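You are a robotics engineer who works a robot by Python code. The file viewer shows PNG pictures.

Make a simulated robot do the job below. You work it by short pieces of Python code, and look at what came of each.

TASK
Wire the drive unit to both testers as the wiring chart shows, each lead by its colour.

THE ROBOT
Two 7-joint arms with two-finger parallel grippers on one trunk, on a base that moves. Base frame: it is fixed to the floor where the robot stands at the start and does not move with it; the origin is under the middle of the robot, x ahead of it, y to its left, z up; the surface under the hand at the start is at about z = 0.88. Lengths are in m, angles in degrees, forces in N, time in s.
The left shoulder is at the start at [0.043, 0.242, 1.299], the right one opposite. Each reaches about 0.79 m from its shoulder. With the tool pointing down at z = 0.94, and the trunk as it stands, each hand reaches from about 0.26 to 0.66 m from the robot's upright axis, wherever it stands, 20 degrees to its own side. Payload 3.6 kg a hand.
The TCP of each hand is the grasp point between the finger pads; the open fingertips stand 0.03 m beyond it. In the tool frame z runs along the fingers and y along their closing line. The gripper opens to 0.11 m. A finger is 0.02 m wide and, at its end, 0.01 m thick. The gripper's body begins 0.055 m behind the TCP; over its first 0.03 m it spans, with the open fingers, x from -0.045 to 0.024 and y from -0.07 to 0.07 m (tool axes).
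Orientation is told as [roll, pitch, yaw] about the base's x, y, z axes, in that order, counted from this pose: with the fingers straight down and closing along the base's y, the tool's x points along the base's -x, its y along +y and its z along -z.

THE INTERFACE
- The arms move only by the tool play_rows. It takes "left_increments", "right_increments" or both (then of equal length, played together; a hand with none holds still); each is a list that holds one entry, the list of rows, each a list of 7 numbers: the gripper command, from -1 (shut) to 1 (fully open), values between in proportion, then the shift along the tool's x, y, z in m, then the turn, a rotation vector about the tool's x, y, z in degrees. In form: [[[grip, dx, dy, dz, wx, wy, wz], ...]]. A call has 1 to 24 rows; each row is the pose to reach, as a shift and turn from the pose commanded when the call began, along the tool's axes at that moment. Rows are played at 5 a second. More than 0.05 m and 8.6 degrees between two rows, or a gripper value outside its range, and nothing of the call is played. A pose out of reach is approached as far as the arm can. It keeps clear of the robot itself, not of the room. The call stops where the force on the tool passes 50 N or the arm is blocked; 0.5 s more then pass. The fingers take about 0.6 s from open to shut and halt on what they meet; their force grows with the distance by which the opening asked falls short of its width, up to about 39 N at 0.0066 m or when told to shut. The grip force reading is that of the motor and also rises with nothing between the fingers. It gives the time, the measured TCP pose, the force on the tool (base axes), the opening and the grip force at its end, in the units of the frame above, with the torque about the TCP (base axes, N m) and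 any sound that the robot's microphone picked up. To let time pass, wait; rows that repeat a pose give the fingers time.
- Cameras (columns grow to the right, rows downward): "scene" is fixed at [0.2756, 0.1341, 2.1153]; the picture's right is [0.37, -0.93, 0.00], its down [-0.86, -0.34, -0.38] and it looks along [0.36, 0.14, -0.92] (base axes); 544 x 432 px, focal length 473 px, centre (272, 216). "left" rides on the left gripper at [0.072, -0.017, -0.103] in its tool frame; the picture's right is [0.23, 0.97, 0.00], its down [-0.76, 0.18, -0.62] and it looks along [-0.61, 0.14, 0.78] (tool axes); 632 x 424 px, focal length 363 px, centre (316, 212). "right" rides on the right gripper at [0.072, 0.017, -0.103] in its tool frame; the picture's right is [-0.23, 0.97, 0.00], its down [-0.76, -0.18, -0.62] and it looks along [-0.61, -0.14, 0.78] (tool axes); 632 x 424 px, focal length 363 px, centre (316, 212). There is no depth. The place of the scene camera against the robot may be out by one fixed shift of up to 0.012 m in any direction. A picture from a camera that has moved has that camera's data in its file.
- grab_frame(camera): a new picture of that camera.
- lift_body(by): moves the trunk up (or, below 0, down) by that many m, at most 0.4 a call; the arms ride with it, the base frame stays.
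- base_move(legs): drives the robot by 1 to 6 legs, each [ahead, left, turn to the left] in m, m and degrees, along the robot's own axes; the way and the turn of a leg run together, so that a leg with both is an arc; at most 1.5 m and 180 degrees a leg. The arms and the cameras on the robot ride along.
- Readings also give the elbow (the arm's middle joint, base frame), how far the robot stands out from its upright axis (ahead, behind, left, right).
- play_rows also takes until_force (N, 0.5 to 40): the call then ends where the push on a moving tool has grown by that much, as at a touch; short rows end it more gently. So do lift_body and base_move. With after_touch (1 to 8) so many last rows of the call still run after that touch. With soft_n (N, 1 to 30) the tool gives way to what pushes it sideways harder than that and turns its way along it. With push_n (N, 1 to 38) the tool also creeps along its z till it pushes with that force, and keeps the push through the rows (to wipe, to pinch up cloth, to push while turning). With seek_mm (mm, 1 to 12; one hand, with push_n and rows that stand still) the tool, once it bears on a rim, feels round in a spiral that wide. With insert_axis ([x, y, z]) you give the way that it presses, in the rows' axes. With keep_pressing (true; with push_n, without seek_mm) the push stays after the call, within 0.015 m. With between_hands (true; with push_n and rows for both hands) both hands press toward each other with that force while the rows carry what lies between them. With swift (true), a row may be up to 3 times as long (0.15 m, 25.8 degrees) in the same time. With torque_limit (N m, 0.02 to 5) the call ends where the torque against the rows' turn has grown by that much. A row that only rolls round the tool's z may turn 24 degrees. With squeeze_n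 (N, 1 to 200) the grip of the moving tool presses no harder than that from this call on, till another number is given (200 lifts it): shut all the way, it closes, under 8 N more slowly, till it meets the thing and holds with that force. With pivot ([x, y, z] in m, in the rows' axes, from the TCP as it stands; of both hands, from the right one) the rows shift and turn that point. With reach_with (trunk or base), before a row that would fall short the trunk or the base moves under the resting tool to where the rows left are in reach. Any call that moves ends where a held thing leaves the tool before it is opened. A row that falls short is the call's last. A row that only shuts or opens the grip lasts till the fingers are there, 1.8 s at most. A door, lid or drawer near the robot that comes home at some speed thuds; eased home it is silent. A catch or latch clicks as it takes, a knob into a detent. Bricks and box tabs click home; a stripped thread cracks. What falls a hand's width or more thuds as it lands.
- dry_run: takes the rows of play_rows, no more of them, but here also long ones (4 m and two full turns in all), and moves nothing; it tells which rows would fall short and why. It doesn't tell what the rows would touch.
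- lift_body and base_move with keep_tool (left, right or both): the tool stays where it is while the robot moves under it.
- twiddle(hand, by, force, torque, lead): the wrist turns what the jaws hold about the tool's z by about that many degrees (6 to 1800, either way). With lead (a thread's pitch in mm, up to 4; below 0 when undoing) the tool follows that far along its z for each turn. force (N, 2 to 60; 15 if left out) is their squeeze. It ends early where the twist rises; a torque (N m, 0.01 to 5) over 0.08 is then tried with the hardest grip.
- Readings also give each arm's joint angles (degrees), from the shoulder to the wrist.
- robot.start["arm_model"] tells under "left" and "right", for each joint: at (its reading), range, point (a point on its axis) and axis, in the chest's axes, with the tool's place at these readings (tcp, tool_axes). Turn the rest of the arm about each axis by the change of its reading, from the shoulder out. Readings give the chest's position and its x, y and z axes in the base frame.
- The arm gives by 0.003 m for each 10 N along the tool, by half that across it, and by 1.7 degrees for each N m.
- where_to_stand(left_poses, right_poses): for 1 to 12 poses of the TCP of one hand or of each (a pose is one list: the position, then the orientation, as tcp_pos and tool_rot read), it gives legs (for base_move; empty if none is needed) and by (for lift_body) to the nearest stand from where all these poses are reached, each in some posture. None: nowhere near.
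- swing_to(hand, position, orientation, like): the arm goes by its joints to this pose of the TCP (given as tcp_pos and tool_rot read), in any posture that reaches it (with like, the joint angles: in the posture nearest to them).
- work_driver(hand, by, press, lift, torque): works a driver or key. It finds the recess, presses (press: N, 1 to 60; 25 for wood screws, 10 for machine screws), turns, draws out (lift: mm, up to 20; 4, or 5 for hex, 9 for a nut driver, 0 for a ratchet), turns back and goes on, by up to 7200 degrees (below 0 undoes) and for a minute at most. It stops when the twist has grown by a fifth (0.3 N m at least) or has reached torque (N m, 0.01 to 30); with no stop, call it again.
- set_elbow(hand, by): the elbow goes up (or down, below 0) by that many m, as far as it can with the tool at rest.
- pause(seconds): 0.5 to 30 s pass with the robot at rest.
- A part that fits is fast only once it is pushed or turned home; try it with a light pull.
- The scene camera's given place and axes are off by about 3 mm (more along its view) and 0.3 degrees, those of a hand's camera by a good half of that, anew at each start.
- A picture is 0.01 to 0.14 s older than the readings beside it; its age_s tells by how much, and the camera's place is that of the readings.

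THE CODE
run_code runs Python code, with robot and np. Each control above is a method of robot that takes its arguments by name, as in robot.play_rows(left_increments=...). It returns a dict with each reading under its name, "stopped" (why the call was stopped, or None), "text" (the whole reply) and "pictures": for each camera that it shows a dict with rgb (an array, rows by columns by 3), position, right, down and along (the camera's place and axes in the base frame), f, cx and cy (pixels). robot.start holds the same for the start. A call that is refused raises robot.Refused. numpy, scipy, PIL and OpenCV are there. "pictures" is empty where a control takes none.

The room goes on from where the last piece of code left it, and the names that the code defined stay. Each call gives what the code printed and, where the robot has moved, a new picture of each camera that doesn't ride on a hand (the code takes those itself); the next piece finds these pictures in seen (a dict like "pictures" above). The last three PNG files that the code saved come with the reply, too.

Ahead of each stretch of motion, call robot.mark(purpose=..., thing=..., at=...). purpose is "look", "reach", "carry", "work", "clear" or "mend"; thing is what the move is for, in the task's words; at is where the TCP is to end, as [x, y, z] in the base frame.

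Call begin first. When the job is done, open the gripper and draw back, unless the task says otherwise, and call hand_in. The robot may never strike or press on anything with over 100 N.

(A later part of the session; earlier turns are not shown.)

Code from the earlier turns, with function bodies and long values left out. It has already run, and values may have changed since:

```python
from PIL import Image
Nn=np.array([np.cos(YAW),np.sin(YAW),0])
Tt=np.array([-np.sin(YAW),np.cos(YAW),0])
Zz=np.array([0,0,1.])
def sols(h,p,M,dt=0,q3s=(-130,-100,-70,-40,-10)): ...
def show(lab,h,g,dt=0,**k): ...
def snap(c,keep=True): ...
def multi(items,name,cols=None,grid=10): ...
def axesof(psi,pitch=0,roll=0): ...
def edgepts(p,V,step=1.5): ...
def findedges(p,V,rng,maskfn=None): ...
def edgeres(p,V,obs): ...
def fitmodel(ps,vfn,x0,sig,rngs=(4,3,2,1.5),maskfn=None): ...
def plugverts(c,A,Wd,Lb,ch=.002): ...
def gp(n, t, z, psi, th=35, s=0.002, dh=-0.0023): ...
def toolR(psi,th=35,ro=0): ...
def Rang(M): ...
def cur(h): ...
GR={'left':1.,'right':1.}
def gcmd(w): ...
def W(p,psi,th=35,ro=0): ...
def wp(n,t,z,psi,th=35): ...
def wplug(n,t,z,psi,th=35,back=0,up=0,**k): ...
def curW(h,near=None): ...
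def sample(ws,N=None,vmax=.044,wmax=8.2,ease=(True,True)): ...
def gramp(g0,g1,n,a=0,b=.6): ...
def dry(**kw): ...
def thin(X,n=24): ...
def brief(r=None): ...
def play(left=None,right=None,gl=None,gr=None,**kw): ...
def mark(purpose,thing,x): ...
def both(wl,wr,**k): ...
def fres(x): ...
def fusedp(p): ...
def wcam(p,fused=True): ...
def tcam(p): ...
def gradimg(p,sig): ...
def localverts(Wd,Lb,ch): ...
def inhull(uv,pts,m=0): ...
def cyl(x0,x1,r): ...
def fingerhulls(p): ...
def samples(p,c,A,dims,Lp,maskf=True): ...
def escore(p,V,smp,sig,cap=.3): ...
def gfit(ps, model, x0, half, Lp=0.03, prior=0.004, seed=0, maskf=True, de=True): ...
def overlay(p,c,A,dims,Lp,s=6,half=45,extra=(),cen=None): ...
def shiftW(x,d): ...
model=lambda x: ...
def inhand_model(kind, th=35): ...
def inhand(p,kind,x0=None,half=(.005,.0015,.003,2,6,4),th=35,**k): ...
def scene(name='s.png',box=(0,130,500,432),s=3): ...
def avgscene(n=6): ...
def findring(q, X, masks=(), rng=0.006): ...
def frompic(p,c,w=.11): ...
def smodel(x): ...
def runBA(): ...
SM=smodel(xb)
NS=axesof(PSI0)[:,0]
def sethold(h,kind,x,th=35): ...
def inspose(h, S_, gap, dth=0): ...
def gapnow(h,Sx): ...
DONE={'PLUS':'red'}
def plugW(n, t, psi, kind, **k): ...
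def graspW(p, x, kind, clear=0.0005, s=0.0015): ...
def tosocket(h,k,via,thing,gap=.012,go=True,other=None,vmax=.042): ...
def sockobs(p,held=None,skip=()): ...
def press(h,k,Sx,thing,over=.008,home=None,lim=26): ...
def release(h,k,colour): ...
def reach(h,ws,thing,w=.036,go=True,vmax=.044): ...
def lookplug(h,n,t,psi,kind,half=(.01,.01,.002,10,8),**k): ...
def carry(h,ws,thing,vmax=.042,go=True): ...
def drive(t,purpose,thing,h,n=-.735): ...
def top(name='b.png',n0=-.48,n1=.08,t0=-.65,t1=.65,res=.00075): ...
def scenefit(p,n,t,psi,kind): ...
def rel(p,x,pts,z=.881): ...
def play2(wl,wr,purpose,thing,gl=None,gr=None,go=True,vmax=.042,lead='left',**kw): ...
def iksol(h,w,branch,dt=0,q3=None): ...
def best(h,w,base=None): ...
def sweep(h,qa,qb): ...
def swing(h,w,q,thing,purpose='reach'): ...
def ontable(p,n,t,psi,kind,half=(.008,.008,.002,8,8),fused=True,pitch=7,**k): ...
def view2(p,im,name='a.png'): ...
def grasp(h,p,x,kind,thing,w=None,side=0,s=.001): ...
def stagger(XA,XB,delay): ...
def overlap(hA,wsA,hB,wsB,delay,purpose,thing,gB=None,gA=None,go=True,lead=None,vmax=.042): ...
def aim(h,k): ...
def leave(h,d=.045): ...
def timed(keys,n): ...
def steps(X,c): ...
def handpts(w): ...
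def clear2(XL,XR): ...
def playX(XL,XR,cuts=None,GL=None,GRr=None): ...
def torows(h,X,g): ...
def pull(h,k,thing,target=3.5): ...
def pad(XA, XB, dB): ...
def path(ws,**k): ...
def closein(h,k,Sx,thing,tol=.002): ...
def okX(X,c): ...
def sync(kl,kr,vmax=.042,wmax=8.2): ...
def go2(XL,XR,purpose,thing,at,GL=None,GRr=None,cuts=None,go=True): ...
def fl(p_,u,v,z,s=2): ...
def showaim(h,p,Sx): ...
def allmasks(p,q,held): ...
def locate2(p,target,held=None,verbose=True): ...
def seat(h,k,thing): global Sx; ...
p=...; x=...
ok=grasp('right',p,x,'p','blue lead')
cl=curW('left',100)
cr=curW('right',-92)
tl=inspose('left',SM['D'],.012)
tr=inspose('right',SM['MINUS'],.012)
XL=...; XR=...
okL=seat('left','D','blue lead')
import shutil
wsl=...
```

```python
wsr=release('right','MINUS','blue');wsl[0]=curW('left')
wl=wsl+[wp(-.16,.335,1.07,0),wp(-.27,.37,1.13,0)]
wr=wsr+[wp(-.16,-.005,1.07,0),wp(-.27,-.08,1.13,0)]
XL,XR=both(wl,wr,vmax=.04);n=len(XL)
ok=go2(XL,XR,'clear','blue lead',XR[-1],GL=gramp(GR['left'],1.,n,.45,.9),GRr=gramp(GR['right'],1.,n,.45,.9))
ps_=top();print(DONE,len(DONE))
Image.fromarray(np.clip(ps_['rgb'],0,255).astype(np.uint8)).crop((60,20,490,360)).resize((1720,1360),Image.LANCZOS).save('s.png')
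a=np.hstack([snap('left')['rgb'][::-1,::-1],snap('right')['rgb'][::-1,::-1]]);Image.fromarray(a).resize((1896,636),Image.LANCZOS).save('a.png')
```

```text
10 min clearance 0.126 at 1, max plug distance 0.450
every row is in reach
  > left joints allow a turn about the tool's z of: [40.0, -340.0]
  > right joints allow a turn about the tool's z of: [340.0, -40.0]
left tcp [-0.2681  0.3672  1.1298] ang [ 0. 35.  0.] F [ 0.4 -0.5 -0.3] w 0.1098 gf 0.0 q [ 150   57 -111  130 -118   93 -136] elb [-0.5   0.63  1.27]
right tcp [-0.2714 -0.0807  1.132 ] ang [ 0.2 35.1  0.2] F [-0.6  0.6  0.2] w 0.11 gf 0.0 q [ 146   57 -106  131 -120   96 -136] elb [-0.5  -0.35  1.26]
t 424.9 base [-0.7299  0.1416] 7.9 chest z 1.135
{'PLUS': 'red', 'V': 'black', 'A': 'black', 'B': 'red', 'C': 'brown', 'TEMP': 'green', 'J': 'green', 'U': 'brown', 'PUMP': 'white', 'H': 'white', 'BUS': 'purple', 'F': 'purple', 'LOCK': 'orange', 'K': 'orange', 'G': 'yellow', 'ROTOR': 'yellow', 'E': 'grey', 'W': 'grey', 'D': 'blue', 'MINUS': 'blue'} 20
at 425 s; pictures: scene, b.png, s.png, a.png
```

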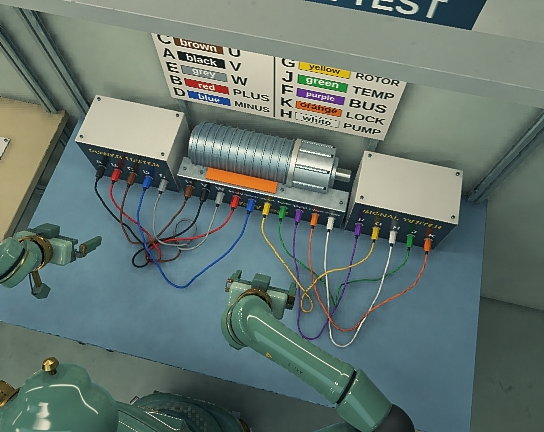

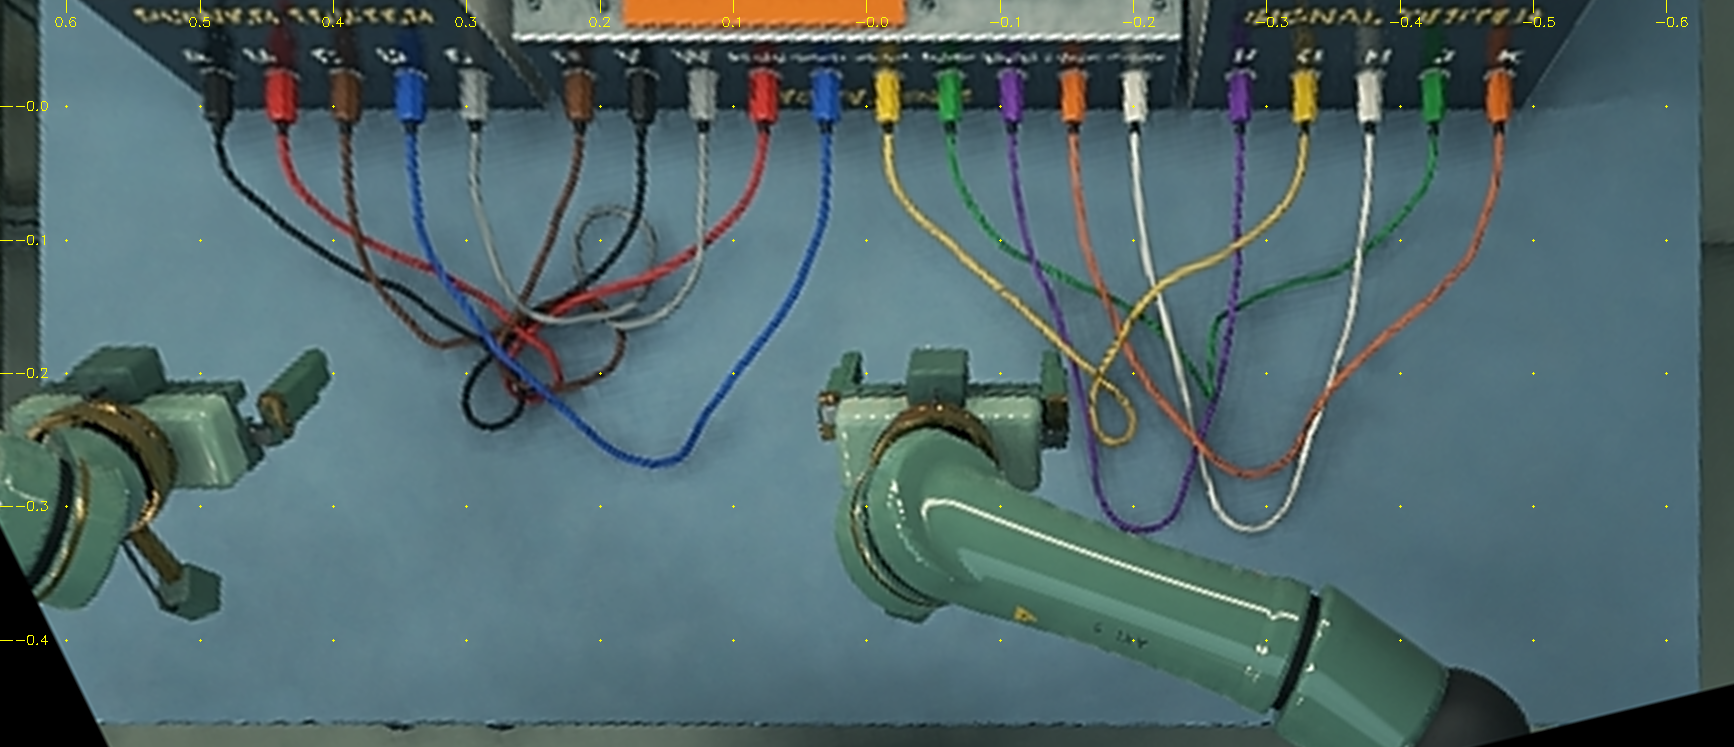

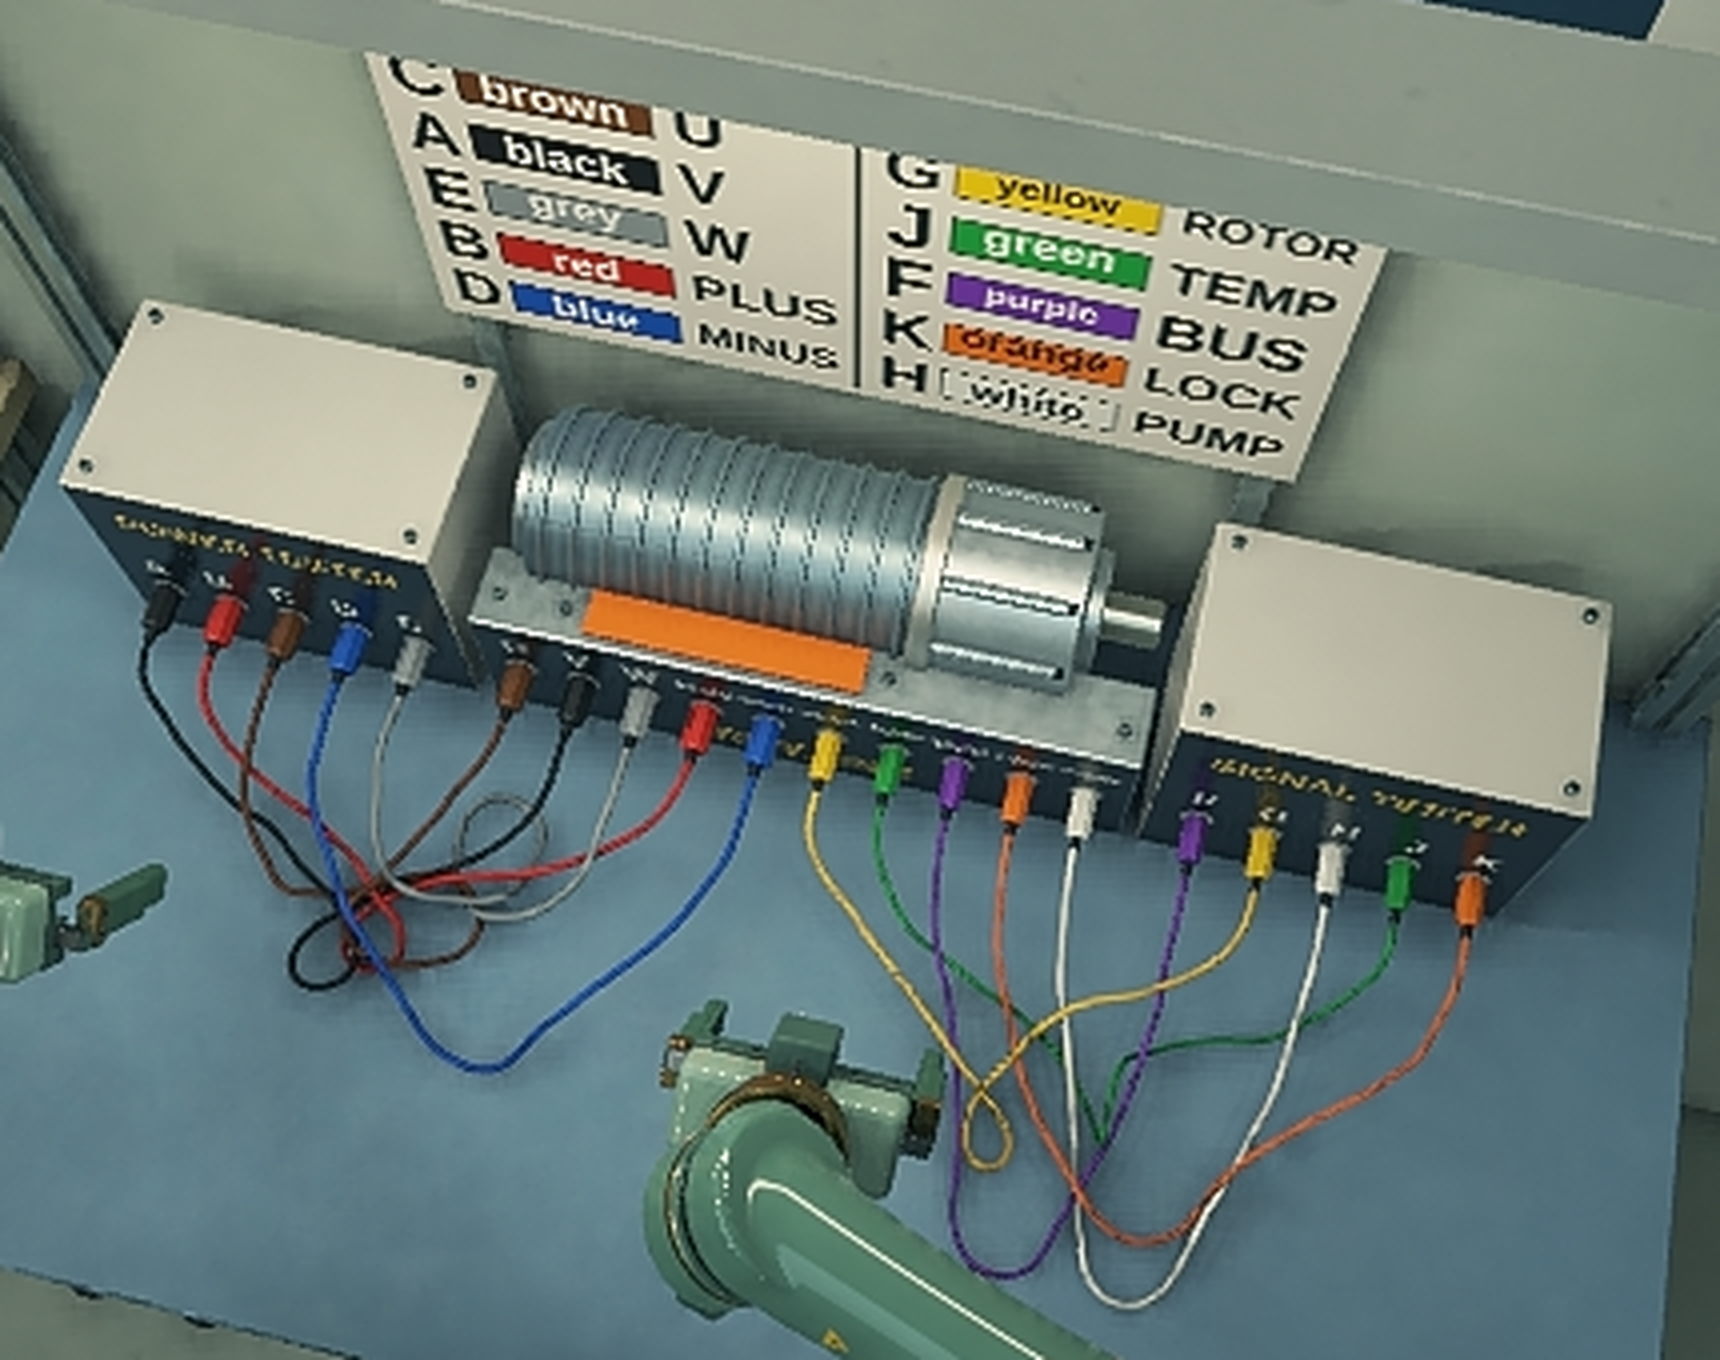

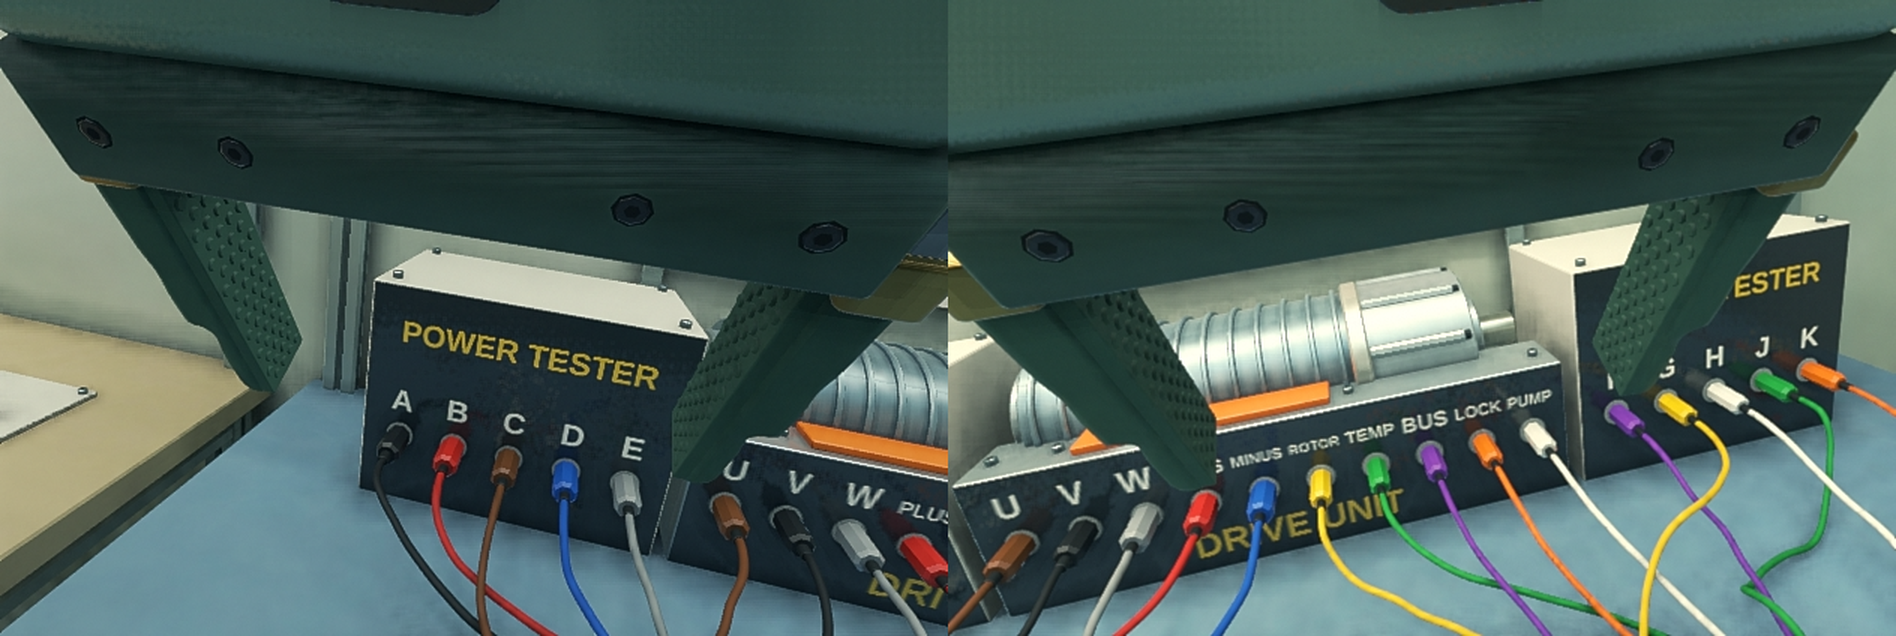

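Request:
hand_in()

```text
Handed in.
```

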